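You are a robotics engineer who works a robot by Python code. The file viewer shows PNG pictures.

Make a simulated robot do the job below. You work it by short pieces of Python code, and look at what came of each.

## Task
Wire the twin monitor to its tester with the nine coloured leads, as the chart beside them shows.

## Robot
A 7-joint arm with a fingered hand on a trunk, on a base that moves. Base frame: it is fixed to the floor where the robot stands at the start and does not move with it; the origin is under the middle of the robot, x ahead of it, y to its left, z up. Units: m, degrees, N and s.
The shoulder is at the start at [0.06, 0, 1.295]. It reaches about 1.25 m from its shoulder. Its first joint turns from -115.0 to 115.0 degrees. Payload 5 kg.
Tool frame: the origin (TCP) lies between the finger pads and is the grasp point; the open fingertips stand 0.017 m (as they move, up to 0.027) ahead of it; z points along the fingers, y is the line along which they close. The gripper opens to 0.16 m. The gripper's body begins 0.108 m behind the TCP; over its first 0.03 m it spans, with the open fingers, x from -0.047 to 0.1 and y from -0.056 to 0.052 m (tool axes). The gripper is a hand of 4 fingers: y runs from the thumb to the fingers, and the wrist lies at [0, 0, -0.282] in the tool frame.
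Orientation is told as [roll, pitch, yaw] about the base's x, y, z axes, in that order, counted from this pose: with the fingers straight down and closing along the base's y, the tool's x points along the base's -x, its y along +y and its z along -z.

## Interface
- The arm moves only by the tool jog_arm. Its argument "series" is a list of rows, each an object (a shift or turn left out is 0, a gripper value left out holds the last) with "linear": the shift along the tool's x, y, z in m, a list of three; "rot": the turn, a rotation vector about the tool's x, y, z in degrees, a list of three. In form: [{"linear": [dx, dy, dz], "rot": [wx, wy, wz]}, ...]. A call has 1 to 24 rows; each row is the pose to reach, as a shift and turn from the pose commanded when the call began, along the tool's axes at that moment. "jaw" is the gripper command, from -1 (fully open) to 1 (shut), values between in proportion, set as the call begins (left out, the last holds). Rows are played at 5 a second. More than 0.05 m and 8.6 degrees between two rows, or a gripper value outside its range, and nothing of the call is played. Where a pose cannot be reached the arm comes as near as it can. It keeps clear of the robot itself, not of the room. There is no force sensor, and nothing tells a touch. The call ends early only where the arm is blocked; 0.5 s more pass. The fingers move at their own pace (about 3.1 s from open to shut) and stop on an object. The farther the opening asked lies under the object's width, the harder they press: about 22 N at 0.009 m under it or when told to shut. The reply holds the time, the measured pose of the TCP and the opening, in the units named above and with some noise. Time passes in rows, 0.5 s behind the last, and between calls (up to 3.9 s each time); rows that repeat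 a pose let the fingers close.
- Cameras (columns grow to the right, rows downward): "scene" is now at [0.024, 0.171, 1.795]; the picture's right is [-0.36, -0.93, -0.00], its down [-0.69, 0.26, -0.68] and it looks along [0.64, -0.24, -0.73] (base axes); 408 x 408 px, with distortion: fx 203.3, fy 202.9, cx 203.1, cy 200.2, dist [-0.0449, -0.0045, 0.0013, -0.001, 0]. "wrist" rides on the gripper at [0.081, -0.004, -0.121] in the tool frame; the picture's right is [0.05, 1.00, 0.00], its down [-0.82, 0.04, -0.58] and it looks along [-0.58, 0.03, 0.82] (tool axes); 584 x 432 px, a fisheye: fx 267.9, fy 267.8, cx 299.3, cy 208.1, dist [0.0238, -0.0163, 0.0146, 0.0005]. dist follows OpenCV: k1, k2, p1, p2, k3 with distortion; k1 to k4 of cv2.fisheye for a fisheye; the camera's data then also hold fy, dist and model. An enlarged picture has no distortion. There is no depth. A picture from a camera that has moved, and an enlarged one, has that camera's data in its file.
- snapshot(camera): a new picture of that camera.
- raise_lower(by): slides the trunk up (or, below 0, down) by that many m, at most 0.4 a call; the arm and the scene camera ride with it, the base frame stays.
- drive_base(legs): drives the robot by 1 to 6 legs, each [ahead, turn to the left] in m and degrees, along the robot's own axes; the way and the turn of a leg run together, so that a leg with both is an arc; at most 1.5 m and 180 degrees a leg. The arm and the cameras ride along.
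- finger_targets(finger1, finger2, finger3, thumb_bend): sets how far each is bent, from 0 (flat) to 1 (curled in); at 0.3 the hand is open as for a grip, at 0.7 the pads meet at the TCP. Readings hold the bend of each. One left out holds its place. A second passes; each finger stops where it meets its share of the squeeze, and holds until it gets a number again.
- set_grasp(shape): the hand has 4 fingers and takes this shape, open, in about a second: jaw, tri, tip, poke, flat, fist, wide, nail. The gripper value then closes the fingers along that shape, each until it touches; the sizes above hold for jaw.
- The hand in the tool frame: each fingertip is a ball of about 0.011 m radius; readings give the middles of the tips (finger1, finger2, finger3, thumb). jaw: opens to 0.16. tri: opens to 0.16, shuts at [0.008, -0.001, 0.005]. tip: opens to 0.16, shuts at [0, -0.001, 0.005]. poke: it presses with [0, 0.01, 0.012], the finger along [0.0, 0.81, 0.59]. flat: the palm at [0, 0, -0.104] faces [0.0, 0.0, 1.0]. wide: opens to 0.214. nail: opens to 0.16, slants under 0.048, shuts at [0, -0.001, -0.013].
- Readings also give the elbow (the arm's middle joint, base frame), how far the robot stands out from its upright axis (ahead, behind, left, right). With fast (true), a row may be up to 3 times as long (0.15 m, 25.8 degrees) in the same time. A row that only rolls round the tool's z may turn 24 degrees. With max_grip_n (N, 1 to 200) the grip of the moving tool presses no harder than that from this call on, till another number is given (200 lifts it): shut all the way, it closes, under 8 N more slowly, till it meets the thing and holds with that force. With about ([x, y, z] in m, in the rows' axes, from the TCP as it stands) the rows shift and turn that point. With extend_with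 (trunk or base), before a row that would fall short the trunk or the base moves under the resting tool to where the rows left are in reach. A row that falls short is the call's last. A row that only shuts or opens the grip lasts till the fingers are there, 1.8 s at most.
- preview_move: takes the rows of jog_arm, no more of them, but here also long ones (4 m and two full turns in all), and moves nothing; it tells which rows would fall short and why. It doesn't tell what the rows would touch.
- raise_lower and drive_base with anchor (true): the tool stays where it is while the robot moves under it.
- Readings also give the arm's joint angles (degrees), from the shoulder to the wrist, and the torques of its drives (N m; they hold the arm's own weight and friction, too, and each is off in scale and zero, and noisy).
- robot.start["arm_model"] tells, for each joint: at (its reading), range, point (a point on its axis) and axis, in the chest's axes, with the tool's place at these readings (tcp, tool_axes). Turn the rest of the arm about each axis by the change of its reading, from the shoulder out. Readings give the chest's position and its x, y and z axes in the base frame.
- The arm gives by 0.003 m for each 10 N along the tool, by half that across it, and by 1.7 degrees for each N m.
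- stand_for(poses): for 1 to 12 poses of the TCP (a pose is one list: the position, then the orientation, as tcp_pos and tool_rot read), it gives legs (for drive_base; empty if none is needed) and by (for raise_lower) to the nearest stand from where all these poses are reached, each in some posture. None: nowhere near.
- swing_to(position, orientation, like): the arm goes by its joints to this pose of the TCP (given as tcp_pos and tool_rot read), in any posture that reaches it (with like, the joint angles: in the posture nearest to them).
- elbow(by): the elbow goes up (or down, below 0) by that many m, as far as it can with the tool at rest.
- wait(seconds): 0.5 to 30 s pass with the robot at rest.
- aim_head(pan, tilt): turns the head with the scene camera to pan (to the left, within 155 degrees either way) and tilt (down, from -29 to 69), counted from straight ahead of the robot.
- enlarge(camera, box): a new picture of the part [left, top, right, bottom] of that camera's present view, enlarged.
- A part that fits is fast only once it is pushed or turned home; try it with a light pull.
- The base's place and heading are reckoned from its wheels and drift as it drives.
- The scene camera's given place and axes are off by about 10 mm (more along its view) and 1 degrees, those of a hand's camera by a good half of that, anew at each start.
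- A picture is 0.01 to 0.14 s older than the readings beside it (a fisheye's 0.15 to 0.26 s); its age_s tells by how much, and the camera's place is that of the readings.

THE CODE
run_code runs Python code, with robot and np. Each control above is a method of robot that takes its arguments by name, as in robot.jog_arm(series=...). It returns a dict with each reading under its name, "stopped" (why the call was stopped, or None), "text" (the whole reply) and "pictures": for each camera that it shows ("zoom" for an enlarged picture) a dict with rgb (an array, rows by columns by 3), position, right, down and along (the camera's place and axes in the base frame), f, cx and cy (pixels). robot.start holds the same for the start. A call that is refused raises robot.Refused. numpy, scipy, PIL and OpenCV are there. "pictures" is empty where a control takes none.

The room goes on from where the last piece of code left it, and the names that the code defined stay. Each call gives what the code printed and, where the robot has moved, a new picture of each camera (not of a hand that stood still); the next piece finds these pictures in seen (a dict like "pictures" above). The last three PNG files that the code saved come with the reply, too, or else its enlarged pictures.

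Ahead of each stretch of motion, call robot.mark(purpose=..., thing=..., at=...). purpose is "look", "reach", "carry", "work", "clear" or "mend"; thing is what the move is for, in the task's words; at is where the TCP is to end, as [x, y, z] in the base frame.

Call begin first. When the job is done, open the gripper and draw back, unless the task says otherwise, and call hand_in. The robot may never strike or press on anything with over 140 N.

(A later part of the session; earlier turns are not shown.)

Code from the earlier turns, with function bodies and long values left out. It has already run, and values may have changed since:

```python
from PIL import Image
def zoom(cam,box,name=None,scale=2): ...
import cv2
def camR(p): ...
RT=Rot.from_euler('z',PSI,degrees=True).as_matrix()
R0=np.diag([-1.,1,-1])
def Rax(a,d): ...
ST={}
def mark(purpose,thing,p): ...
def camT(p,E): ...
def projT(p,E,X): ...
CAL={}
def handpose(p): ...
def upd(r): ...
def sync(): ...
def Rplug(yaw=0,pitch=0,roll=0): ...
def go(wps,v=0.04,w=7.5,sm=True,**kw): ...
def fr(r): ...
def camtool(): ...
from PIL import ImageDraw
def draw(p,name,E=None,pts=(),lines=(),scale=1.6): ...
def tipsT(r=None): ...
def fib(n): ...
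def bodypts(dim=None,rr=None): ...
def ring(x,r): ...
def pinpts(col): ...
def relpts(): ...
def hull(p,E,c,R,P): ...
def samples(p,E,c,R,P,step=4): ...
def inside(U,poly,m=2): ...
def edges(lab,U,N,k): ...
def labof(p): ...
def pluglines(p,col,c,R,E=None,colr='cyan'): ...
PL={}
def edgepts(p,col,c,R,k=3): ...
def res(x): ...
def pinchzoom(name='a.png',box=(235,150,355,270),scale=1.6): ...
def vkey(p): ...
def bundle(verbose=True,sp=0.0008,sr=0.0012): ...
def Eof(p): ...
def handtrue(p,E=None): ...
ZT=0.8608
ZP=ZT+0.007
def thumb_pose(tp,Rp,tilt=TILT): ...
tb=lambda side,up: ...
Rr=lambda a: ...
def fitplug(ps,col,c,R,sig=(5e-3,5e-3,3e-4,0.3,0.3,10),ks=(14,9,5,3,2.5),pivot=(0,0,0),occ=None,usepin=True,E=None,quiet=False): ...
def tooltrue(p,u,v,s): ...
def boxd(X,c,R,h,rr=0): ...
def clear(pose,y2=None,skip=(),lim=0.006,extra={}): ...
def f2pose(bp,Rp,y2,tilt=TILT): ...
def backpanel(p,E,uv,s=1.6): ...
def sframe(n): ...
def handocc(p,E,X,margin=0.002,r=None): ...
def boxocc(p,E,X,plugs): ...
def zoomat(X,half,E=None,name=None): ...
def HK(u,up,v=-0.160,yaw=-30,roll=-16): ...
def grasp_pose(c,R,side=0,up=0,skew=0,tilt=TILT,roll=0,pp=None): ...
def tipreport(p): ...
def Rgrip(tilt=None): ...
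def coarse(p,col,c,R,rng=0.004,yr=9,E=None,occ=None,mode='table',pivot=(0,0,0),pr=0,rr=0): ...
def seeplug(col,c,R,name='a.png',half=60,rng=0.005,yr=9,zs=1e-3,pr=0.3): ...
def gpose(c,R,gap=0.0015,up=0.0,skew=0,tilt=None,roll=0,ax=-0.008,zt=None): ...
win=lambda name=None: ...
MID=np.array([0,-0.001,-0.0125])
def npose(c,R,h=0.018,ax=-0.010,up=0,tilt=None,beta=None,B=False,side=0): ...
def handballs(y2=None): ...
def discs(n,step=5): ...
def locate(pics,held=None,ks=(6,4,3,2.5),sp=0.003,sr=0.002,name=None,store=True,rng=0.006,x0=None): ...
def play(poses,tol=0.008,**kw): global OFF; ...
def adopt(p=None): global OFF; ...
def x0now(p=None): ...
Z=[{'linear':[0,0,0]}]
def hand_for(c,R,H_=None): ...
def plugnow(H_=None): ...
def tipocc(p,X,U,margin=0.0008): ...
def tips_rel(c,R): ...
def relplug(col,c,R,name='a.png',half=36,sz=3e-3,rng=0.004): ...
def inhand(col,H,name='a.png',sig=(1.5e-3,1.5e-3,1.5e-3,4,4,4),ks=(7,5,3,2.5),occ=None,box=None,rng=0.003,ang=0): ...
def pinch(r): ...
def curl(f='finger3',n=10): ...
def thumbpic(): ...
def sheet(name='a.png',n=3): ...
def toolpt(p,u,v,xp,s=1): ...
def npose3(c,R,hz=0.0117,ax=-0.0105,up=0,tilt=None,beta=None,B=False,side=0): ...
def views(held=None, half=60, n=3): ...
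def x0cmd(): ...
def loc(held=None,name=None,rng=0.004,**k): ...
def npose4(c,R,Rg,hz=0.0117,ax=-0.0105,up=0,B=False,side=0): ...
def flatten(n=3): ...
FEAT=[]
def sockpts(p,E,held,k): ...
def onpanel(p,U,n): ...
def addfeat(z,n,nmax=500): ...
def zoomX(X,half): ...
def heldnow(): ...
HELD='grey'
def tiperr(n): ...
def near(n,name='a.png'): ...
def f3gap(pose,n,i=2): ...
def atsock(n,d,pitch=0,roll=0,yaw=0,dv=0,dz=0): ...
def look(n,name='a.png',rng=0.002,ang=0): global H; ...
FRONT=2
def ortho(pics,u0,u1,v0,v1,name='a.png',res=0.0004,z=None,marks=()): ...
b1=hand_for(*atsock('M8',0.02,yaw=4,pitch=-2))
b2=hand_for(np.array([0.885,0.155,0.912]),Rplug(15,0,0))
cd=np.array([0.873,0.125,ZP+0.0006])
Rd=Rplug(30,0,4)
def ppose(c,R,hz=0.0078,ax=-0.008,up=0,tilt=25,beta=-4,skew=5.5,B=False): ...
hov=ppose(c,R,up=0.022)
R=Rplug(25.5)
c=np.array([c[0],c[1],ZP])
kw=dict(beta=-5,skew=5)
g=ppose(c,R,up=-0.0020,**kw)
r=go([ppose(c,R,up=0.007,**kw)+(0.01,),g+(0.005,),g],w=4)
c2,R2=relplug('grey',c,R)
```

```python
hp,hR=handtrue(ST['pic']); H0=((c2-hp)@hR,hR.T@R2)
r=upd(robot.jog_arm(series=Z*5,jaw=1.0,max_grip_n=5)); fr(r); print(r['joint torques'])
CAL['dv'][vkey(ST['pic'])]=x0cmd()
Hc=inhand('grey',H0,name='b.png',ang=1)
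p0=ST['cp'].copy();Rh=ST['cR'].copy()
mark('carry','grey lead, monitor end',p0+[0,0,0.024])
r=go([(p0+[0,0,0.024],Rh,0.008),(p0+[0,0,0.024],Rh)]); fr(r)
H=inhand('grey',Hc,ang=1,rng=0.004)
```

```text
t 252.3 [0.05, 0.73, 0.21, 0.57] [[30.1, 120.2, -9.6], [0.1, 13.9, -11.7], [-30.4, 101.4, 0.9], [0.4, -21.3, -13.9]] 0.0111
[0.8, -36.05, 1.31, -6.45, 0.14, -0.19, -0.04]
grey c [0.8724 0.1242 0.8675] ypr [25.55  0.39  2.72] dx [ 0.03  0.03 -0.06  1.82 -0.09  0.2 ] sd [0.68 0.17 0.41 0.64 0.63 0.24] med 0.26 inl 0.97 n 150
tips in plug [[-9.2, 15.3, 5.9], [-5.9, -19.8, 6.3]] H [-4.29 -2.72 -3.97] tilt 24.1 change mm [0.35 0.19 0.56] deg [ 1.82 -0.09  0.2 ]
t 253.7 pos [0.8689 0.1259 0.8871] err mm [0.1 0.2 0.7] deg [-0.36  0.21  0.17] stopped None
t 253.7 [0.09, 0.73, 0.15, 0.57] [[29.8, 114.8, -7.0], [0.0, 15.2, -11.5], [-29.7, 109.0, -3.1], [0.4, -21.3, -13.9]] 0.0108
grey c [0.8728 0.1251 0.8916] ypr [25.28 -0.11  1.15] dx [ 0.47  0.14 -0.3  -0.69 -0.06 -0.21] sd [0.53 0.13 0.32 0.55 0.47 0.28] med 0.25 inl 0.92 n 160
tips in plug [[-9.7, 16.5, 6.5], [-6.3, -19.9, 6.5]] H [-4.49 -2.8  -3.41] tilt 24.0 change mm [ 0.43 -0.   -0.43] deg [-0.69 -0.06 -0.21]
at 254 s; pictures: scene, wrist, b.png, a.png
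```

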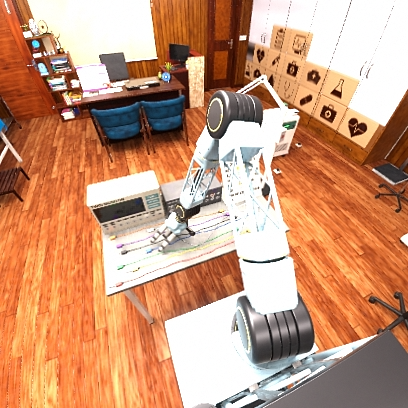

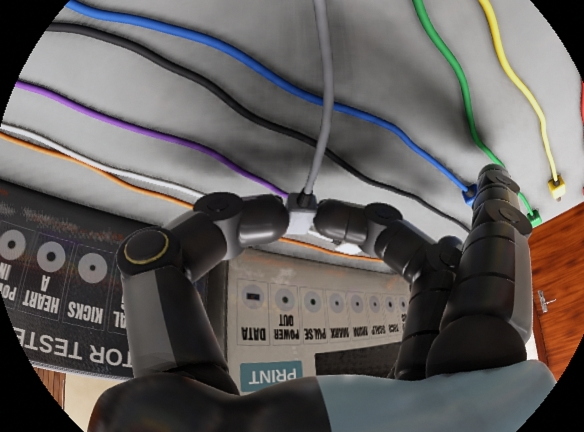

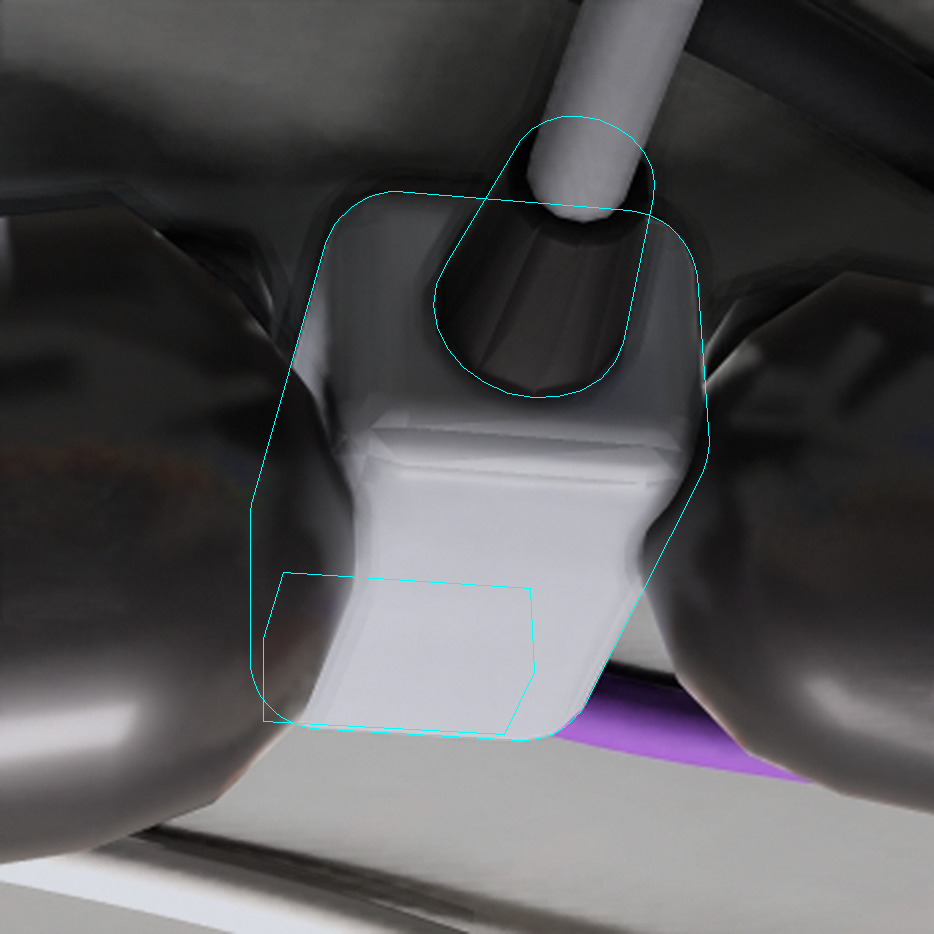

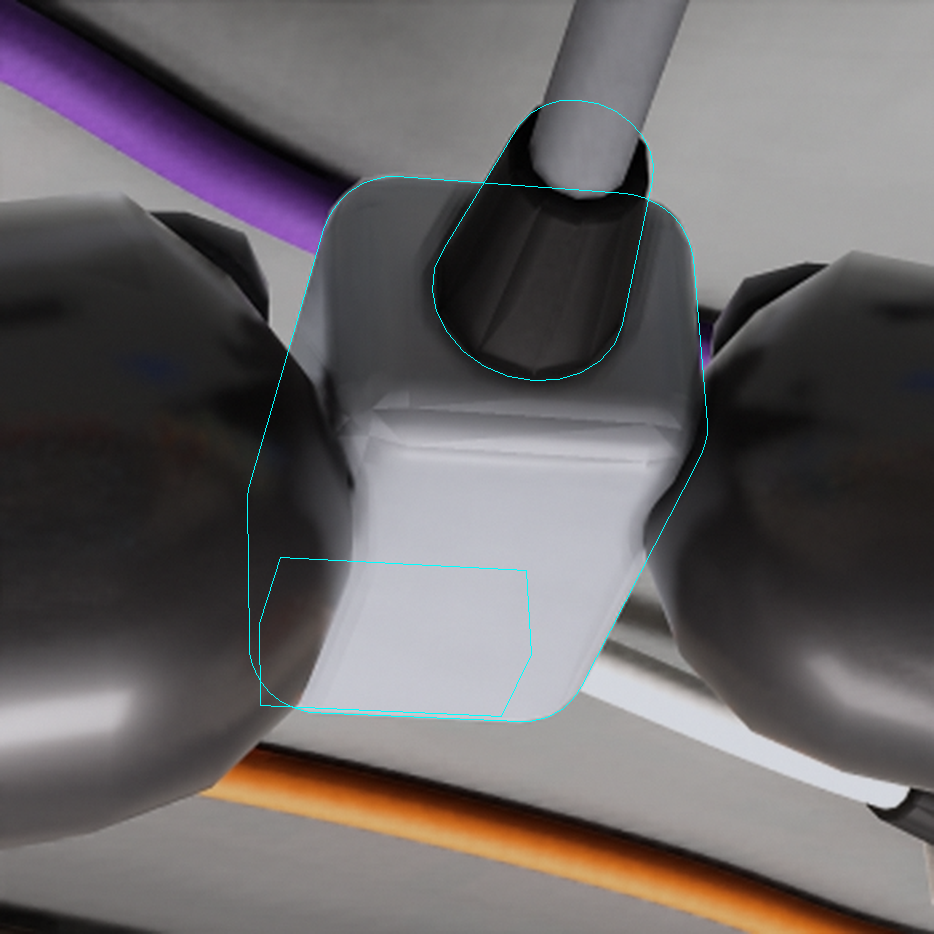

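```python
def flatten(n=2):
    P0=pinch(ST['r'])
    for k in range(n):
        if ST['r']['bend'][FRONT]<=0.025: break
        r=upd(robot.finger_targets(finger1=0.0,finger3=0.0))
        if np.abs(pinch(r)-P0).max()>0.0015: print('pinch changed'); break
    fr(ST['r'])
pre=hand_for(*atsock('M8',0.025))
mark('carry','grey lead, monitor end',hand_for(*atsock('M8',-0.007))[0])
r=go([hand_for(np.array([0.90,0.145,0.910]),Rplug(12)),pre,pre],v=0.012,w=5,jaw=1.0,max_grip_n=12); fr(r)
flatten(); print(ST['r']['joint torques'])
t=look('M8',ang=1)
print('finger gap seated',f3gap(hand_for(*atsock('M8',-0.007)),'M8'),clear(hand_for(*atsock('M8',-0.007)),lim=0.008,skip=('greyL',)))
```

```text
t 256.2 pos [0.9421 0.1626 0.9057] err mm [ 0.   1.  -1.9] deg [-0.55  0.3   0.43] stopped None
t 256.2 [0.24, 0.73, 0.25, 0.57] [[29.9, 97.6, 3.2], [0.1, 14.7, -12.4], [-30.1, 97.7, 2.6], [0.4, -21.3, -13.9]] 0.0105
t 258.1 [0.0, 0.73, 0.0, 0.57] [[29.9, 124.9, -14.5], [0.1, 14.7, -12.4], [-30.4, 125.7, -16.0], [0.4, -21.3, -13.9]] 0.1342
[-0.67, -40.62, -1.22, -8.29, 0.37, -0.29, 0.21]
locate dpos [ 0.01 -0.55  0.75] drot [0.15 0.04 0.12] med 0.28 inl 0.95 n 867 ['M3', 'M4', 'M7', 'M8', 'txt']
true-cmd [-0.36  1.19 -1.58]
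grey c [0.9448 0.1603 0.9111] ypr [ 2.65 -0.72  0.81] dx [-0.08 -0.35  0.05  1.2  -1.08 -1.1 ] sd [0.55 0.11 0.33 0.44 0.48 0.2 ] med 0.21 inl 0.97 n 161
tips in plug [[-9.3, 16.3, 6.9], [-6.7, -19.6, 6.8]] H [-4.51 -2.71 -3.61] tilt 23.1 change mm [-0.08  0.07  0.19] deg [ 1.23 -1.05  1.9 ]
finger gap 34.7
tip rel. hole mm [-25.4    2.24  -1.12] ypr [ 2.49 -0.72  0.81]
finger gap seated -3.6 ['monitor-f3.0 -3.2']
at 258 s; pictures: scene, wrist, a.png
```

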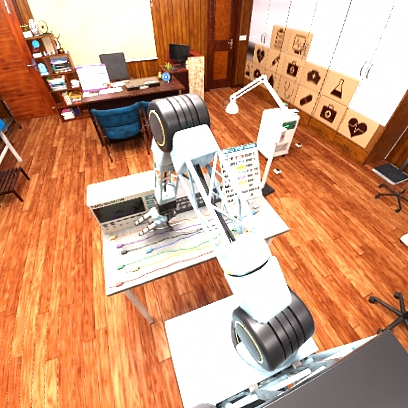

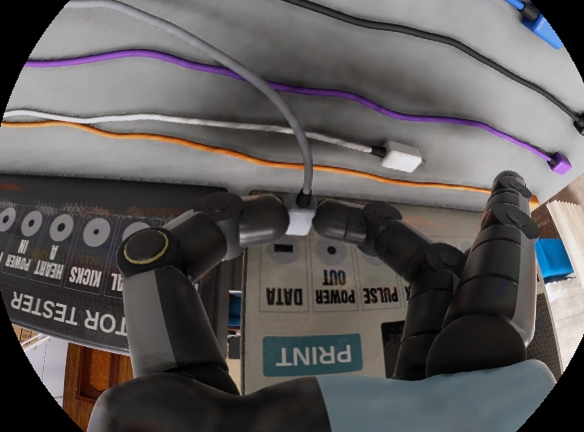

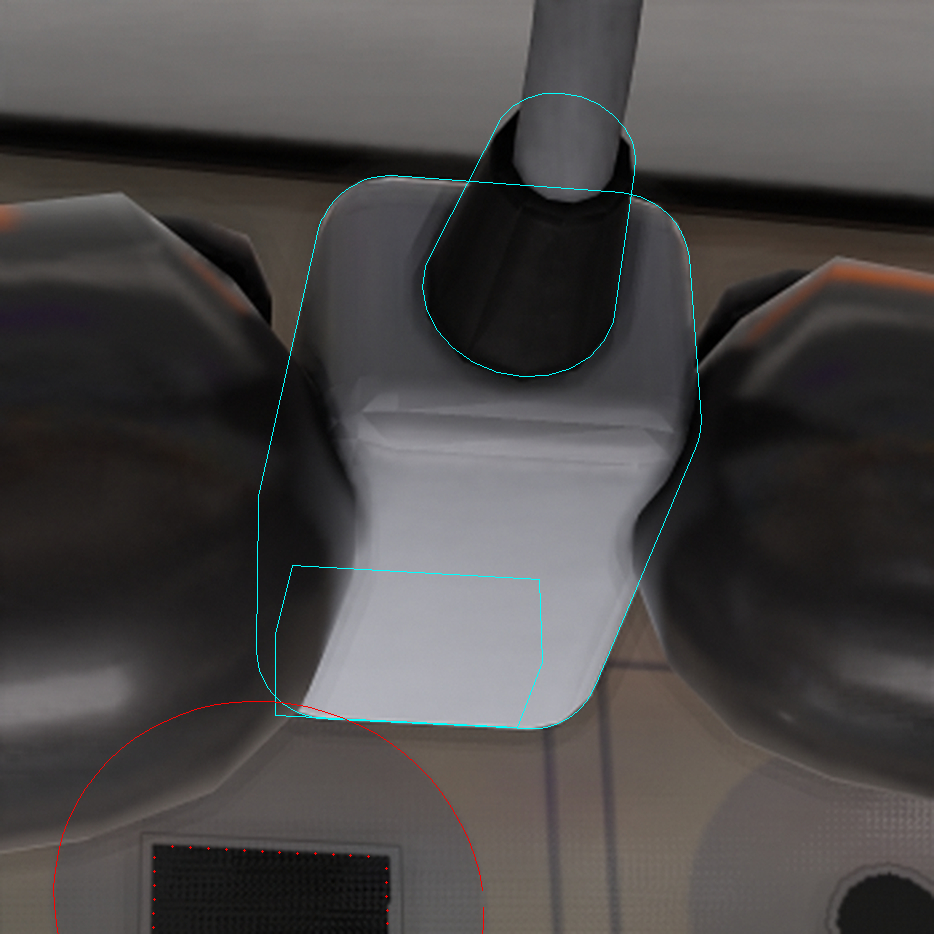

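```python
adopt()
kw=dict(yaw=0.5)
g=hand_for(*atsock('M8',0.0025,**kw))
r=go([hand_for(*atsock('M8',0.009,**kw))+(0.008,),g+(0.004,),g],w=2); print(r['joint torques'])
t=look('M8')
```

```text
t 259.8 pos [0.9652 0.1611 0.9086] err mm [ 0.5 -0.3  1.1] deg [ 0.11  0.11 -0.2 ] stopped None
[-1.05, -41.56, -1.95, -9.33, 0.33, -0.42, 0.36]
locate dpos [-1.11 -0.46  0.18] drot [0.05 0.03 0.1 ] med 0.38 inl 0.98 n 643 ['M4', 'M5', 'M7', 'M8', 'txt']
true-cmd [-0.56 -0.37  0.49]
grey c [0.9672 0.1584 0.9129] ypr [0.59 0.04 0.17] dx [-0.03 -0.   -0.13  0.01 -0.1   0.03] sd [0.55 0.11 0.35 0.44 0.49 0.21] med 0.22 inl 0.99 n 161
tips in plug [[-9.3, 16.3, 6.9], [-6.8, -19.6, 6.9]] H [-4.54 -2.71 -3.58] tilt 23.0 change mm [ 0.04  0.01 -0.01] deg [ 0.01 -0.1   0.03]
finger gap 8.7
tip rel. hole mm [-3.02 -0.4   0.44] ypr [0.42 0.04 0.17]
at 260 s; pictures: scene, wrist, a.png
```

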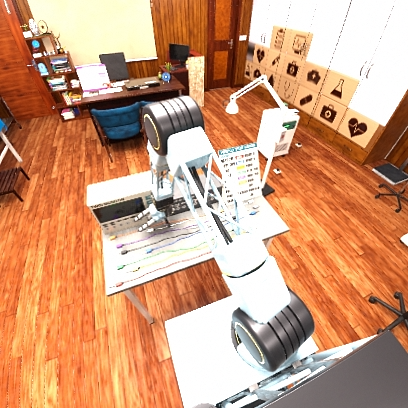

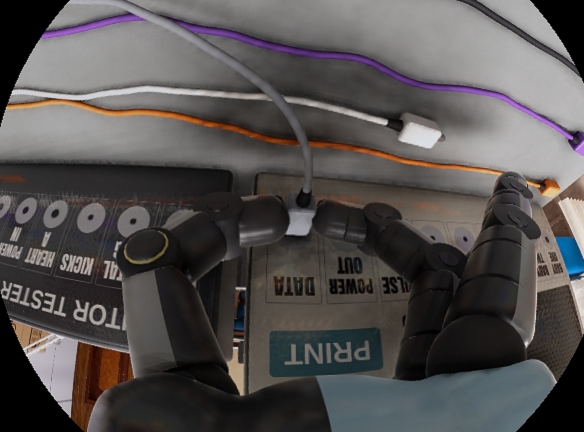

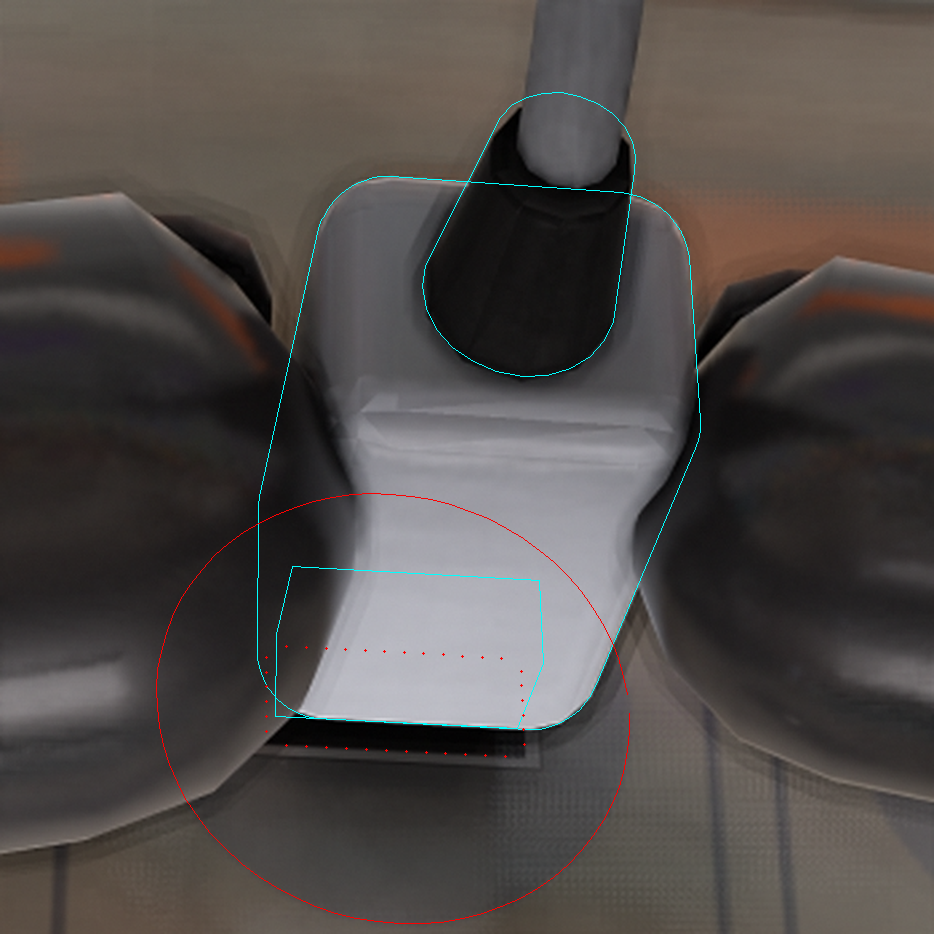

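```python
adopt()
def tq(n=1):
    return np.array(ST['r']['joint torques'])
T0=tq()
mark('work','grey lead into DATA',hand_for(*atsock('M8',-0.007))[0])
g=hand_for(*atsock('M8',-0.003,**kw))
r=go([hand_for(*atsock('M8',0.0012,**kw)),g,g],v=0.0015,w=2); fr(r); print(tq()-T0)
t=look('M8')
```

```text
t 261.3 pos [0.9671 0.1605 0.9077] err mm [-3.  -0.9  0.2] deg [ 0.1   0.02 -0.1 ] stopped None
t 261.3 [0.01, 0.73, 0.0, 0.57] [[30.4, 124.4, -13.9], [0.1, 14.7, -12.4], [-29.7, 126.1, -17.7], [-0.1, -20.0, -14.6]] 0.1329
[ 0.25 -0.04 -0.31 -1.72 -0.06 -0.74 -0.14]
locate dpos [-0.53  1.1   0.29] drot [0.01 0.01 0.02] med 0.39 inl 0.97 n 662 ['M4', 'M5', 'M7', 'M8', 'txt']
true-cmd [-2.36  0.46  0.4 ]
grey c [0.9704 0.1593 0.913 ] ypr [0.81 0.8  0.01] dx [-0.47  0.03  0.15 -0.1   0.78  0.23] sd [0.57 0.12 0.36 0.44 0.49 0.21] med 0.21 inl 0.99 n 149
tips in plug [[-8.9, 16.3, 6.7], [-6.4, -18.3, 7.5]] H [-4.17 -2.63 -3.9 ] tilt 23.8 change mm [-0.47  0.03  0.15] deg [-0.1   0.78  0.23]
finger gap 5.0
tip rel. hole mm [0.17 0.53 0.25] ypr [0.64 0.8  0.01]
at 261 s; pictures: scene, wrist, a.png
```

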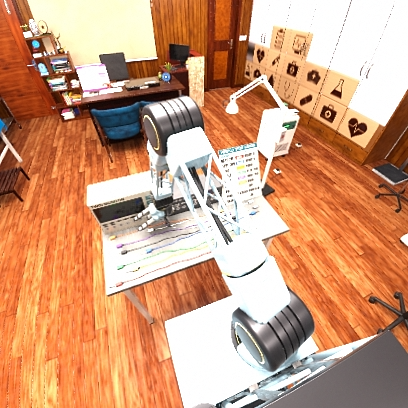

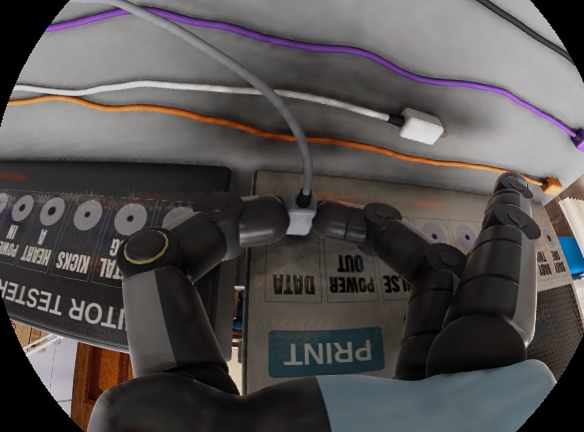

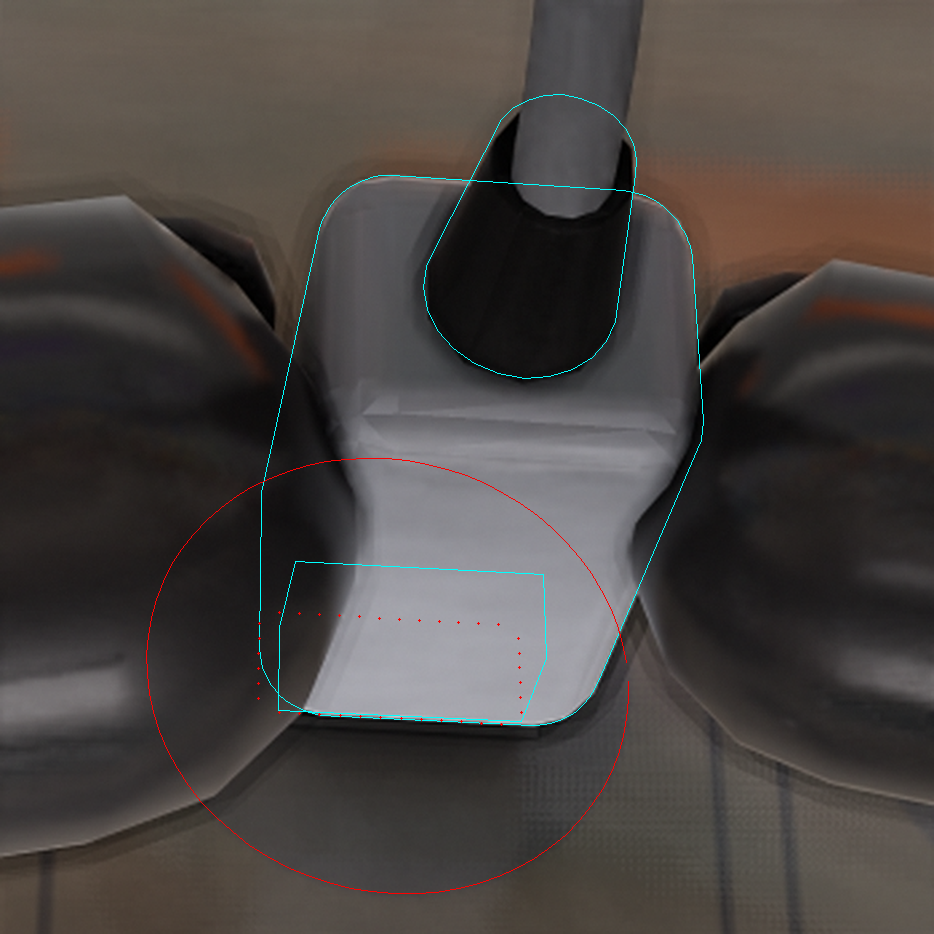

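```python
g=(ST['cp']+[0.0045,-0.0007,-0.0002],ST['cR'])
r=go([(ST['cp']+[0,-0.0007,-0.0002],ST['cR']),g,g],v=0.0015,w=2); fr(r); print(tq()-T0)
cp_=ST['cp'].copy()
def look(n,name='a.png',rng=0.002,ang=0,lrng=0.004,prior=None):
    global H
    sync(); s=sframe(n)[0]; p=ST['pic']
    zt=zoomX((s+[0,0,0.035])[None],60); zs=views(heldnow(),half=45,n=2)
    x0=x0cmd() if prior is None else np.r_[(RT.T@camR(p)).T@(prior-handpose(p)[0]),0,0,0]
    locate([zt]+zs,held=heldnow(),x0=x0,rng=lrng); print('true-cmd',((handtrue(ST['pic'])[0]-ST['cp'])*1000).round(2))
    H=inhand(HELD,H,name=None,rng=rng,ang=ang,sig=(2e-3,1.5e-3,1.5e-3,3,3,3)); z=ST['z']; c_,R_=plugnow()
    if name: draw(z,name,E=Eof(z),lines=pluglines(z,HELD,c_,R_,E=Eof(z))+[(discs(n)[0][0],'red')],pts=[(discs(n)[-1][0],'red')])
    print('finger gap',f3gap(handtrue(ST['pic']),n,FRONT)); return tiperr(n)
t=look('M8',prior=ST['p']+[-0.0007,0.0003,0])
```

```text
t 262.8 pos [0.9722 0.1599 0.9078] err mm [-2.4 -0.8  0.5] deg [ 0.02 -0.03 -0.03] stopped None
t 262.8 [0.01, 0.73, 0.0, 0.57] [[30.4, 124.4, -13.9], [0.1, 14.7, -12.4], [-29.0, 127.5, -17.6], [-0.3, -19.3, -14.6]] 0.1322
[ 0.74 -0.83 -0.27 -2.3  -0.07 -1.27 -0.05]
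locate dpos [-0.16 -0.16 -0.26] drot [0.11 0.01 0.04] med 0.41 inl 0.93 n 671 ['M0', 'M4', 'M5', 'M8', 'txt']
true-cmd [-1.39 -0.57  0.17]
grey c [0.9722 0.1578 0.9122] ypr [ 3.72 -1.12 -0.05] dx [-2.85  0.79  1.06 -0.08 -1.88  2.81] sd [0.41 0.09 0.26 0.43 0.41 0.24] med 0.24 inl 0.98 n 155
tips in plug [[-4.2, 16.3, 7.3], [-3.3, -17.8, 8.1]] H [-0.71 -2.03 -4.96] tilt 22.0 change mm [-3.63  0.28 -0.42] deg [-0.08 -1.88  2.81]
finger gap 0.5
tip rel. hole mm [1.96 0.09 0.16] ypr [ 3.55 -1.12 -0.05]
at 263 s; pictures: scene, wrist, a.png
```

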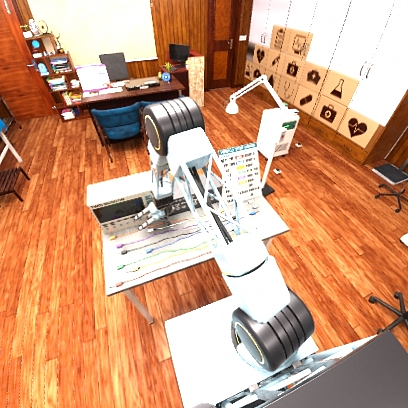

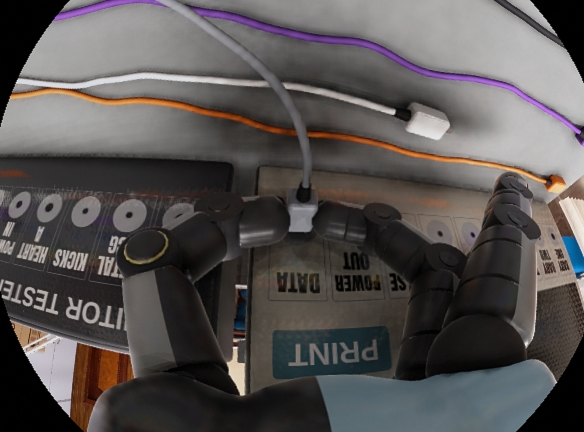

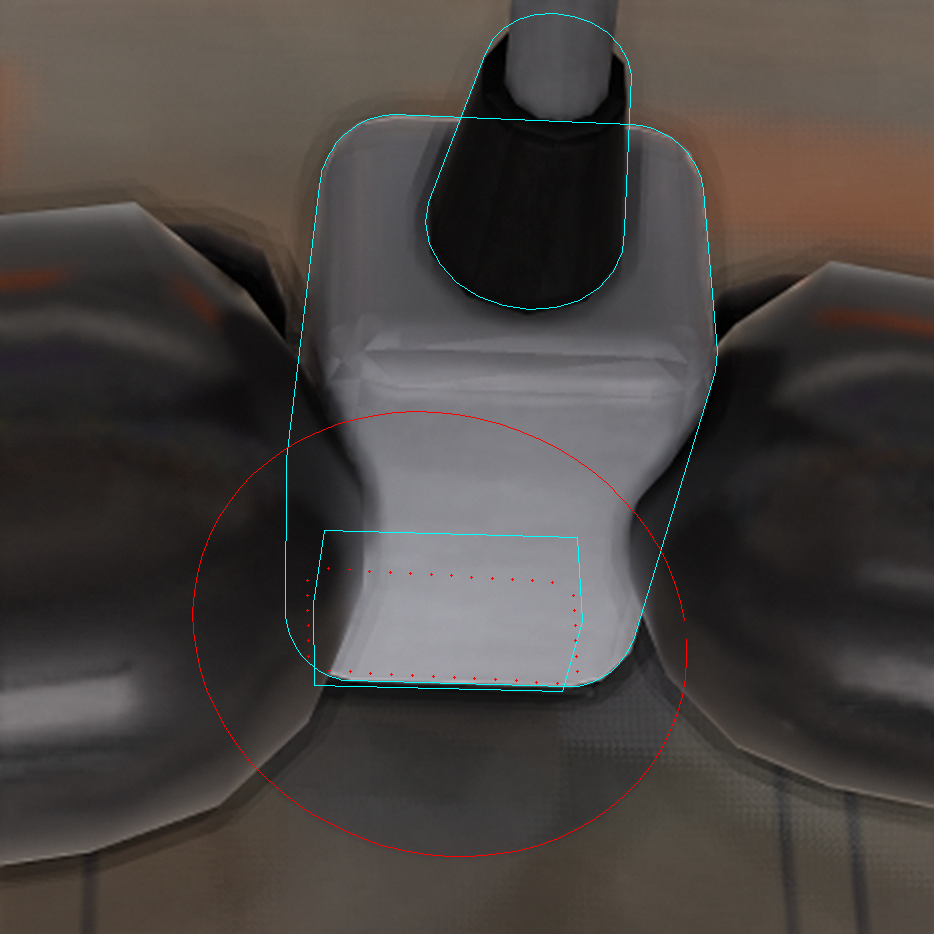

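```python
hp,hR=handtrue(ST['pic']); lag=ST['cp']-hp
ST['cp'],ST['cR']=hp+np.array([lag[0]-0.0005,0,0]),hR
kw=dict(yaw=6.0,pitch=-2.5,dv=0.0002,dz=0.0001)
g=hand_for(*atsock('M8',-0.006,**kw)); print(f3gap(g,'M8'))
r=go([hand_for(*atsock('M8',-0.003,**kw)),g,g],v=0.0012,w=1.3); fr(r); print(tq()-T0)
t=look('M8',prior=ST['cp']+[-0.001,0,0],rng=0.003)
```

```text
2.6
t 264.7 pos [0.9746 0.159  0.9074] err mm [-2.7 -0.5  0.5] deg [-0.45  0.07 -0.3 ] stopped None
t 264.7 [0.01, 0.73, 0.0, 0.57] [[30.4, 124.4, -13.9], [0.1, 14.7, -12.4], [-29.8, 125.6, -15.8], [-0.3, -19.3, -14.6]] 0.1319
[ 0.89 -1.29  1.21 -3.14 -0.26 -1.41 -0.26]
locate dpos [-0.37  0.92 -0.02] drot [0.01 0.02 0.02] med 0.43 inl 0.97 n 625 ['M4', 'M5', 'M8', 'txt']
true-cmd [-1.94  0.68  0.32]
grey c [0.9726 0.1575 0.9115] ypr [ 4.78 -2.79  0.12] dx [-1.19 -0.35  0.64  0.5  -0.42 -1.13] sd [0.36 0.07 0.25 0.48 0.4  0.28] med 0.21 inl 0.98 n 163
tips in plug [[-2.6, 16.4, 7.5], [-1.0, -17.7, 8.6]] H [ 1.14 -2.02 -5.34] tilt 21.5 change mm [-1.86 -0.05 -0.34] deg [ 0.5  -0.42 -1.13]
finger gap 2.2
tip rel. hole mm [2.27 0.18 0.13] ypr [ 4.61 -2.79  0.12]
at 265 s; pictures: scene, wrist, a.png
```

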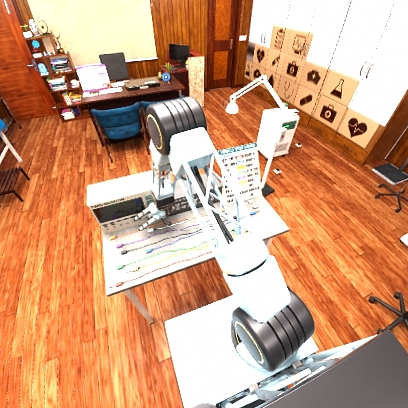

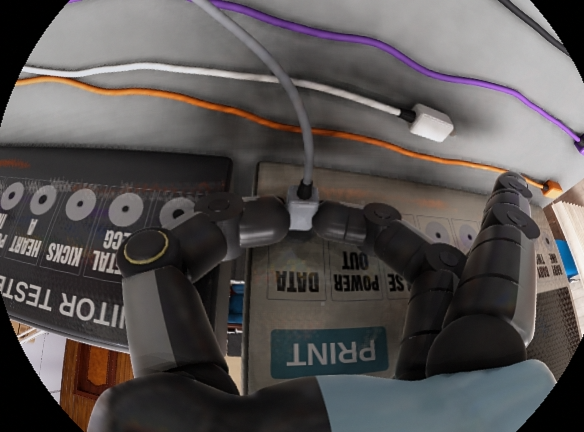

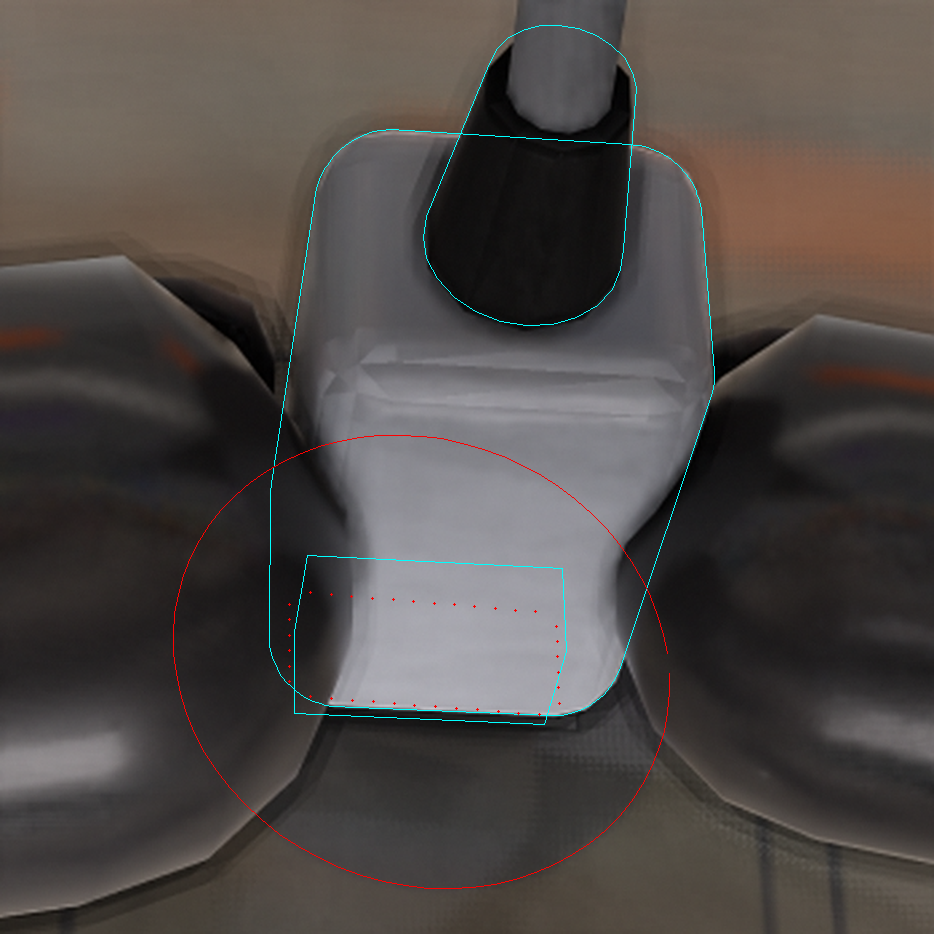

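```python
r=upd(robot.jog_arm(series=Z*5,jaw=1.0,max_grip_n=200)); fr(r); print(tq()-T0)
t=look('M8',prior=ST['cp']+[-0.002,0.0006,0.0003],rng=0.003)
```

```text
t 266.2 [0.22, 0.73, 0.09, 0.57] [[29.9, 99.8, 1.7], [-0.4, 13.1, -12.2], [-30.4, 116.6, -6.4], [-0.3, -18.7, -14.2]] 0.009
[ 0.59 -0.4   1.7  -2.55  0.24 -1.18  0.11]
locate dpos [-0.5  -0.42 -0.17] drot [-0.04 -0.01 -0.02] med 0.38 inl 0.93 n 625 ['M4', 'M5', 'M8', 'txt']
true-cmd [-1.64  0.4   0.58]
grey c [0.9727 0.1571 0.9116] ypr [ 5.9  -2.59  0.45] dx [-0.2   0.16 -0.07  0.21  0.48  0.47] sd [0.37 0.08 0.26 0.53 0.4  0.54] med 0.22 inl 0.97 n 150
tips in plug [[-1.7, 14.9, 7.5], [-0.9, -17.0, 8.4]] H [ 1.38 -2.06 -5.3 ] tilt 22.0 change mm [-0.21 -0.05 -0.13] deg [0.21 0.48 0.47]
finger gap -2.3
tip rel. hole mm [2.36 0.2  0.15] ypr [ 5.73 -2.59  0.45]
at 266 s; pictures: scene, wrist, a.png
```

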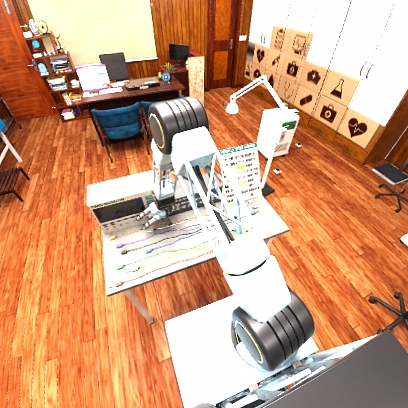

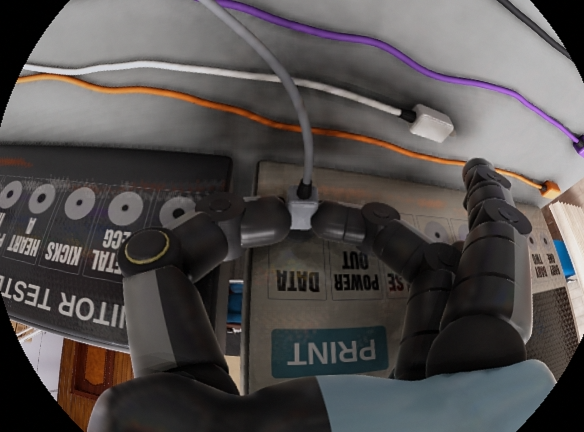

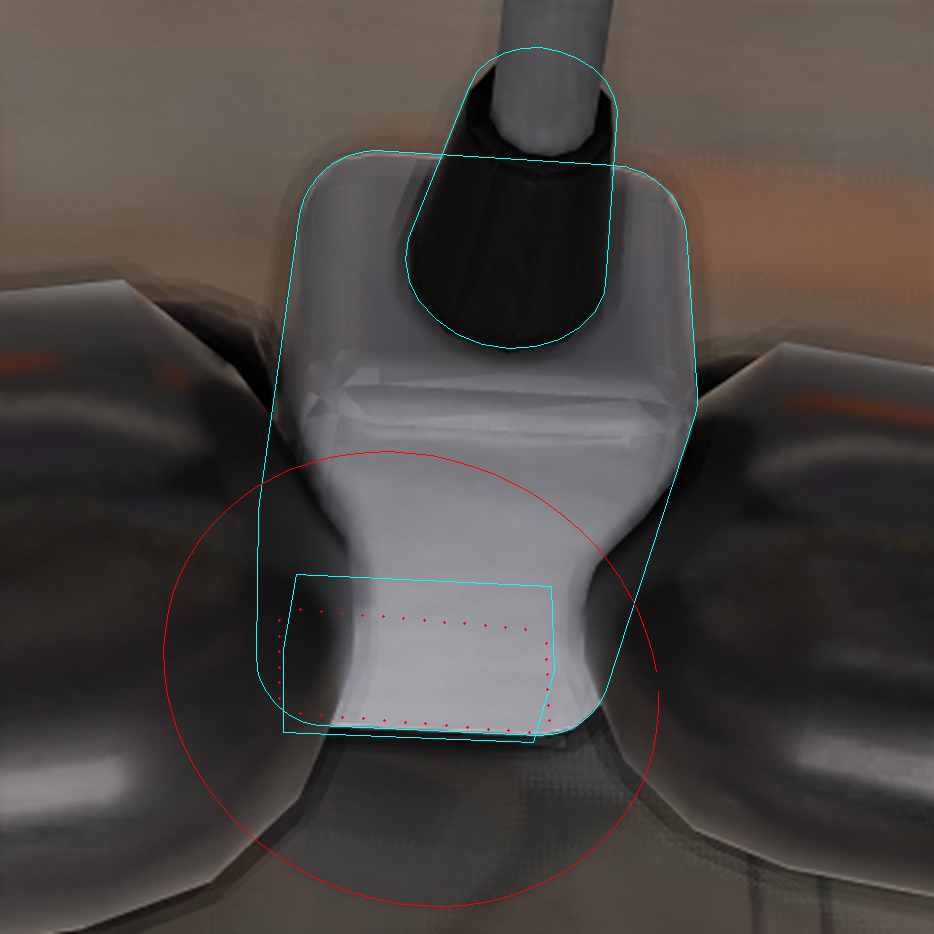

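```python
flatten(1)
g=(ST['cp']+[0.0045,-0.0002,-0.0002],ST['cR'])
r=go([g,g],v=0.0012); fr(r); print(tq()-T0)
t=look('M8',prior=ST['cp']+[-0.003,0.0004,0.0003],rng=0.003)
```

```text
t 267.1 [0.01, 0.73, 0.02, 0.57] [[30.6, 124.8, -15.1], [-0.4, 13.1, -12.2], [-30.2, 123.5, -14.2], [0.4, -19.1, -15.0]] 0.1322
t 268.5 pos [0.979  0.1583 0.9077] err mm [-2.9 -1.   1. ] deg [-0.55 -0.06 -0.03] stopped None
t 268.5 [0.0, 0.73, 0.02, 0.57] [[30.6, 126.5, -15.9], [-0.4, 13.1, -12.2], [-29.4, 123.9, -14.6], [0.4, -19.1, -15.0]] 0.1332
[-0.82 -1.82  0.73 -6.28 -0.08 -2.53 -0.01]
locate dpos [-1.59  0.87 -0.42] drot [ 0.08  0.   -0.05] med 0.44 inl 0.95 n 626 ['M4', 'M5', 'M6', 'M8', 'txt']
true-cmd [-3.22  0.07  0.52]
grey c [0.9754 0.1569 0.9114] ypr [ 6.67 -2.77  0.02] dx [-0.16  0.37  0.12 -0.19 -0.31  1.23] sd [0.41 0.08 0.28 0.51 0.42 0.61] med 0.24 inl 0.96 n 157
tips in plug [[-1.2, 14.6, 7.5], [-2.0, -17.7, 8.8]] H [ 1.53 -1.75 -5.41] tilt 21.7 change mm [-0.19  0.3   0.06] deg [-0.19 -0.31  1.23]
finger gap -0.9
tip rel. hole mm [5.   0.26 0.02] ypr [ 6.51 -2.77  0.02]
at 269 s; pictures: scene, wrist, a.png
```

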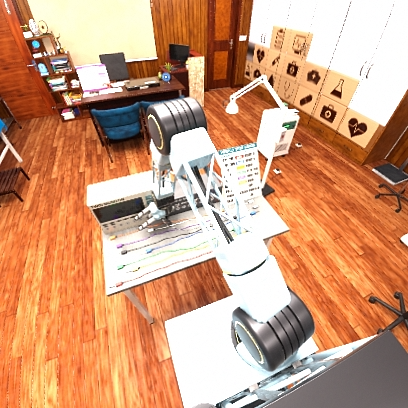

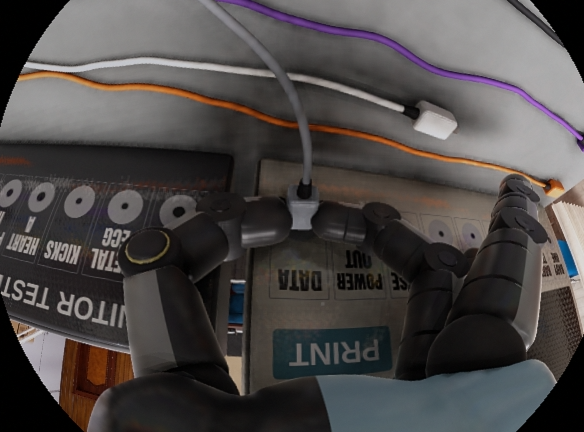

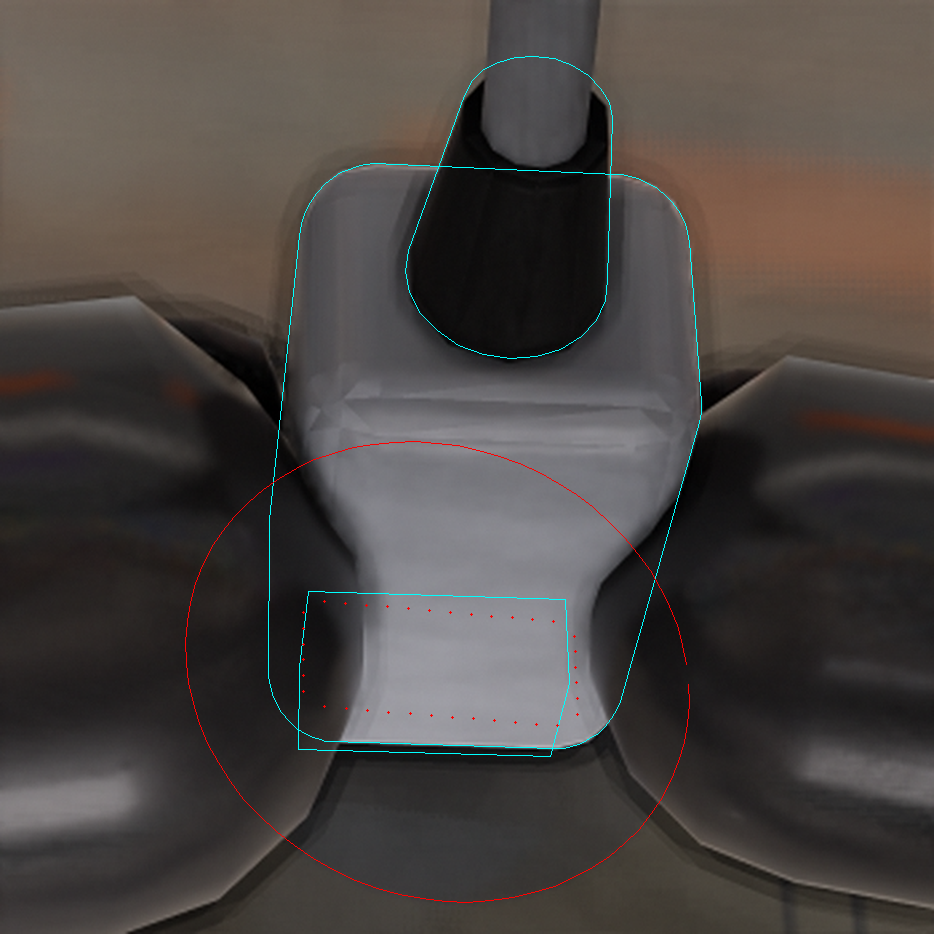

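```python
g=(ST['cp']+[0.003,0,0],ST['cR'])
r=go([g,g],v=0.001); fr(r); print(tq()-T0)
t=look('M8',prior=ST['cp']+[-0.004,0.0,0.0005],rng=0.002)
```

```text
t 269.6 pos [0.9791 0.1584 0.9068] err mm [-5.8 -0.8  0.1] deg [-0.32 -0.17  0.25] stopped None
t 269.6 [0.0, 0.73, 0.02, 0.57] [[30.6, 126.5, -15.9], [-0.4, 13.1, -12.2], [-29.6, 123.2, -14.7], [0.4, -19.1, -15.0]] 0.1332
[ 0.76 -3.64 -1.11 -9.01  0.29 -4.    0.21]
locate dpos [-0.99  0.4   0.69] drot [0.11 0.02 0.03] med 0.43 inl 0.94 n 630 ['M4', 'M5', 'M6', 'M8', 'txt']
true-cmd [-5.66  0.    0.63]
grey c [0.9758 0.1568 0.9116] ypr [ 7.1  -2.48  0.11] dx [-0.11 -0.03 -0.04 -0.14  0.41  0.07] sd [0.42 0.07 0.29 0.51 0.42 0.6 ] med 0.30 inl 0.98 n 157
tips in plug [[-1.1, 14.5, 7.5], [-2.0, -17.8, 8.7]] H [ 1.6  -1.71 -5.46] tilt 22.2 change mm [-0.08  0.04  0.02] deg [-0.14  0.41  0.07]
finger gap -0.9
tip rel. hole mm [5.46 0.34 0.03] ypr [ 6.93 -2.48  0.11]
at 270 s; pictures: scene, wrist, a.png
```

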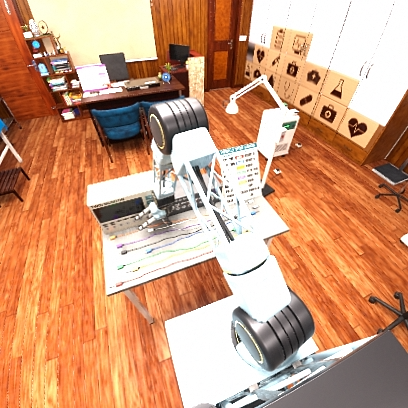

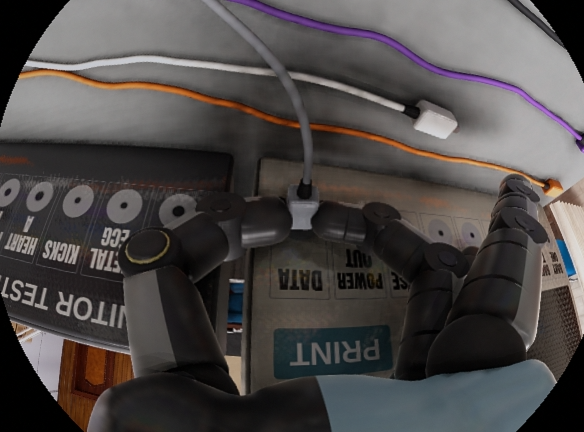

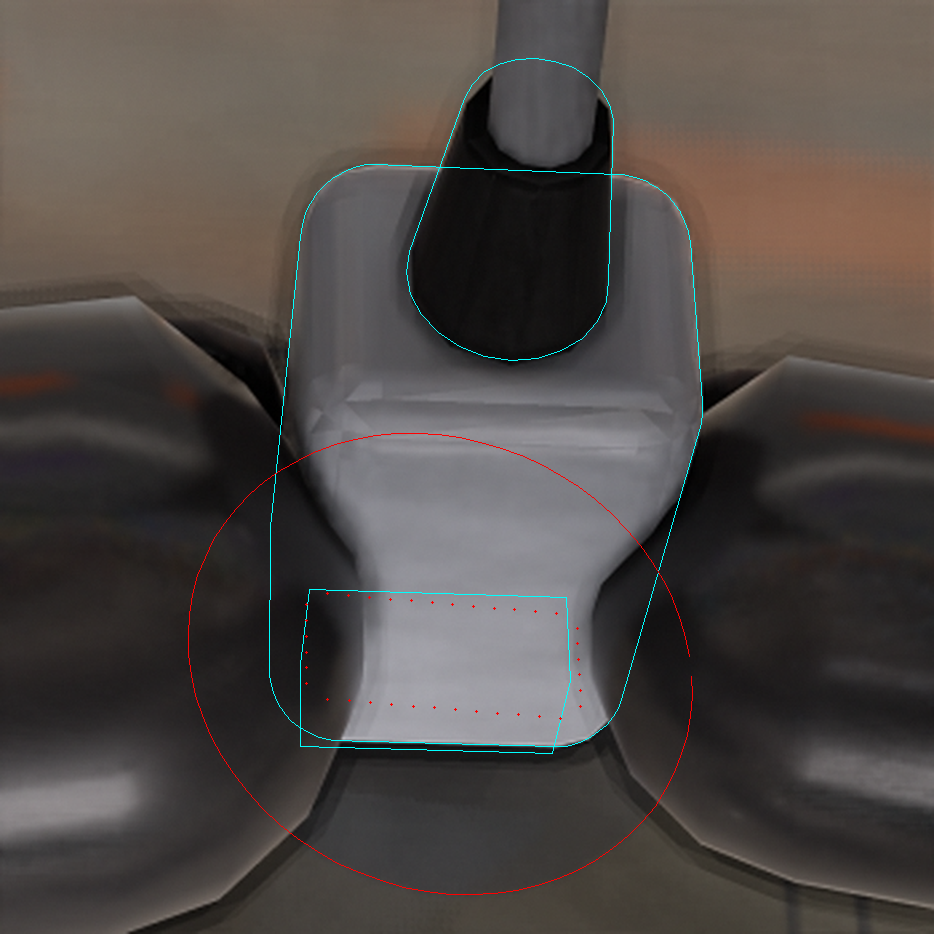

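```python
g=(ST['cp']+[-0.0058,0,0],ST['cR'])
r=go([g],v=0.003); print(tq()-T0)
mark('clear','grey lead, monitor end',g[0])
r=upd(robot.jog_arm(series=Z*2,jaw=0.70)); fr(r); print(tq()-T0)
t=look('M8',prior=ST['cp'],rng=0.003,ang=1)
```

```text
t 270.3 pos [0.9785 0.1573 0.907 ] err mm [-0.6 -2.   0.3] deg [-0.37 -0.22  0.2 ] stopped None
[-0.2   0.49  0.1  -1.54  0.23 -0.9   0.17]
t 272.2 [0.01, 0.69, 0.01, 0.52] [[30.1, 124.9, -14.3], [-0.5, 23.9, -11.1], [-30.4, 123.9, -14.1], [-0.6, -28.0, -14.4]] 0.0273
[ 1.62 -1.07 -0.96 -3.03  0.13 -0.93 -0.01]
locate dpos [-0.38  0.94 -1.38] drot [0.16 0.02 0.05] med 0.43 inl 0.95 n 652 ['M4', 'M5', 'M7', 'M8', 'txt']
true-cmd [-0.81  1.45 -0.1 ]
grey c [0.9758 0.1571 0.9111] ypr [ 6.06 -4.   -0.15] dx [ 0.35 -0.04 -0.17 -0.17 -1.53 -0.73] sd [0.28 0.04 0.19 0.3  0.31 0.14] med 0.25 inl 0.97 n 336
tips in plug [[-1.9, 26.6, 6.8], [-0.7, -25.3, 7.9]] H [ 0.85 -3.04 -5.42] tilt 20.6 change mm [ 0.74 -1.31  0.2 ] deg [-0.17 -1.53 -0.73]
finger gap -1.5
tip rel. hole mm [5.4  0.21 0.09] ypr [ 5.89 -4.   -0.15]
at 272 s; pictures: scene, wrist, a.png
```

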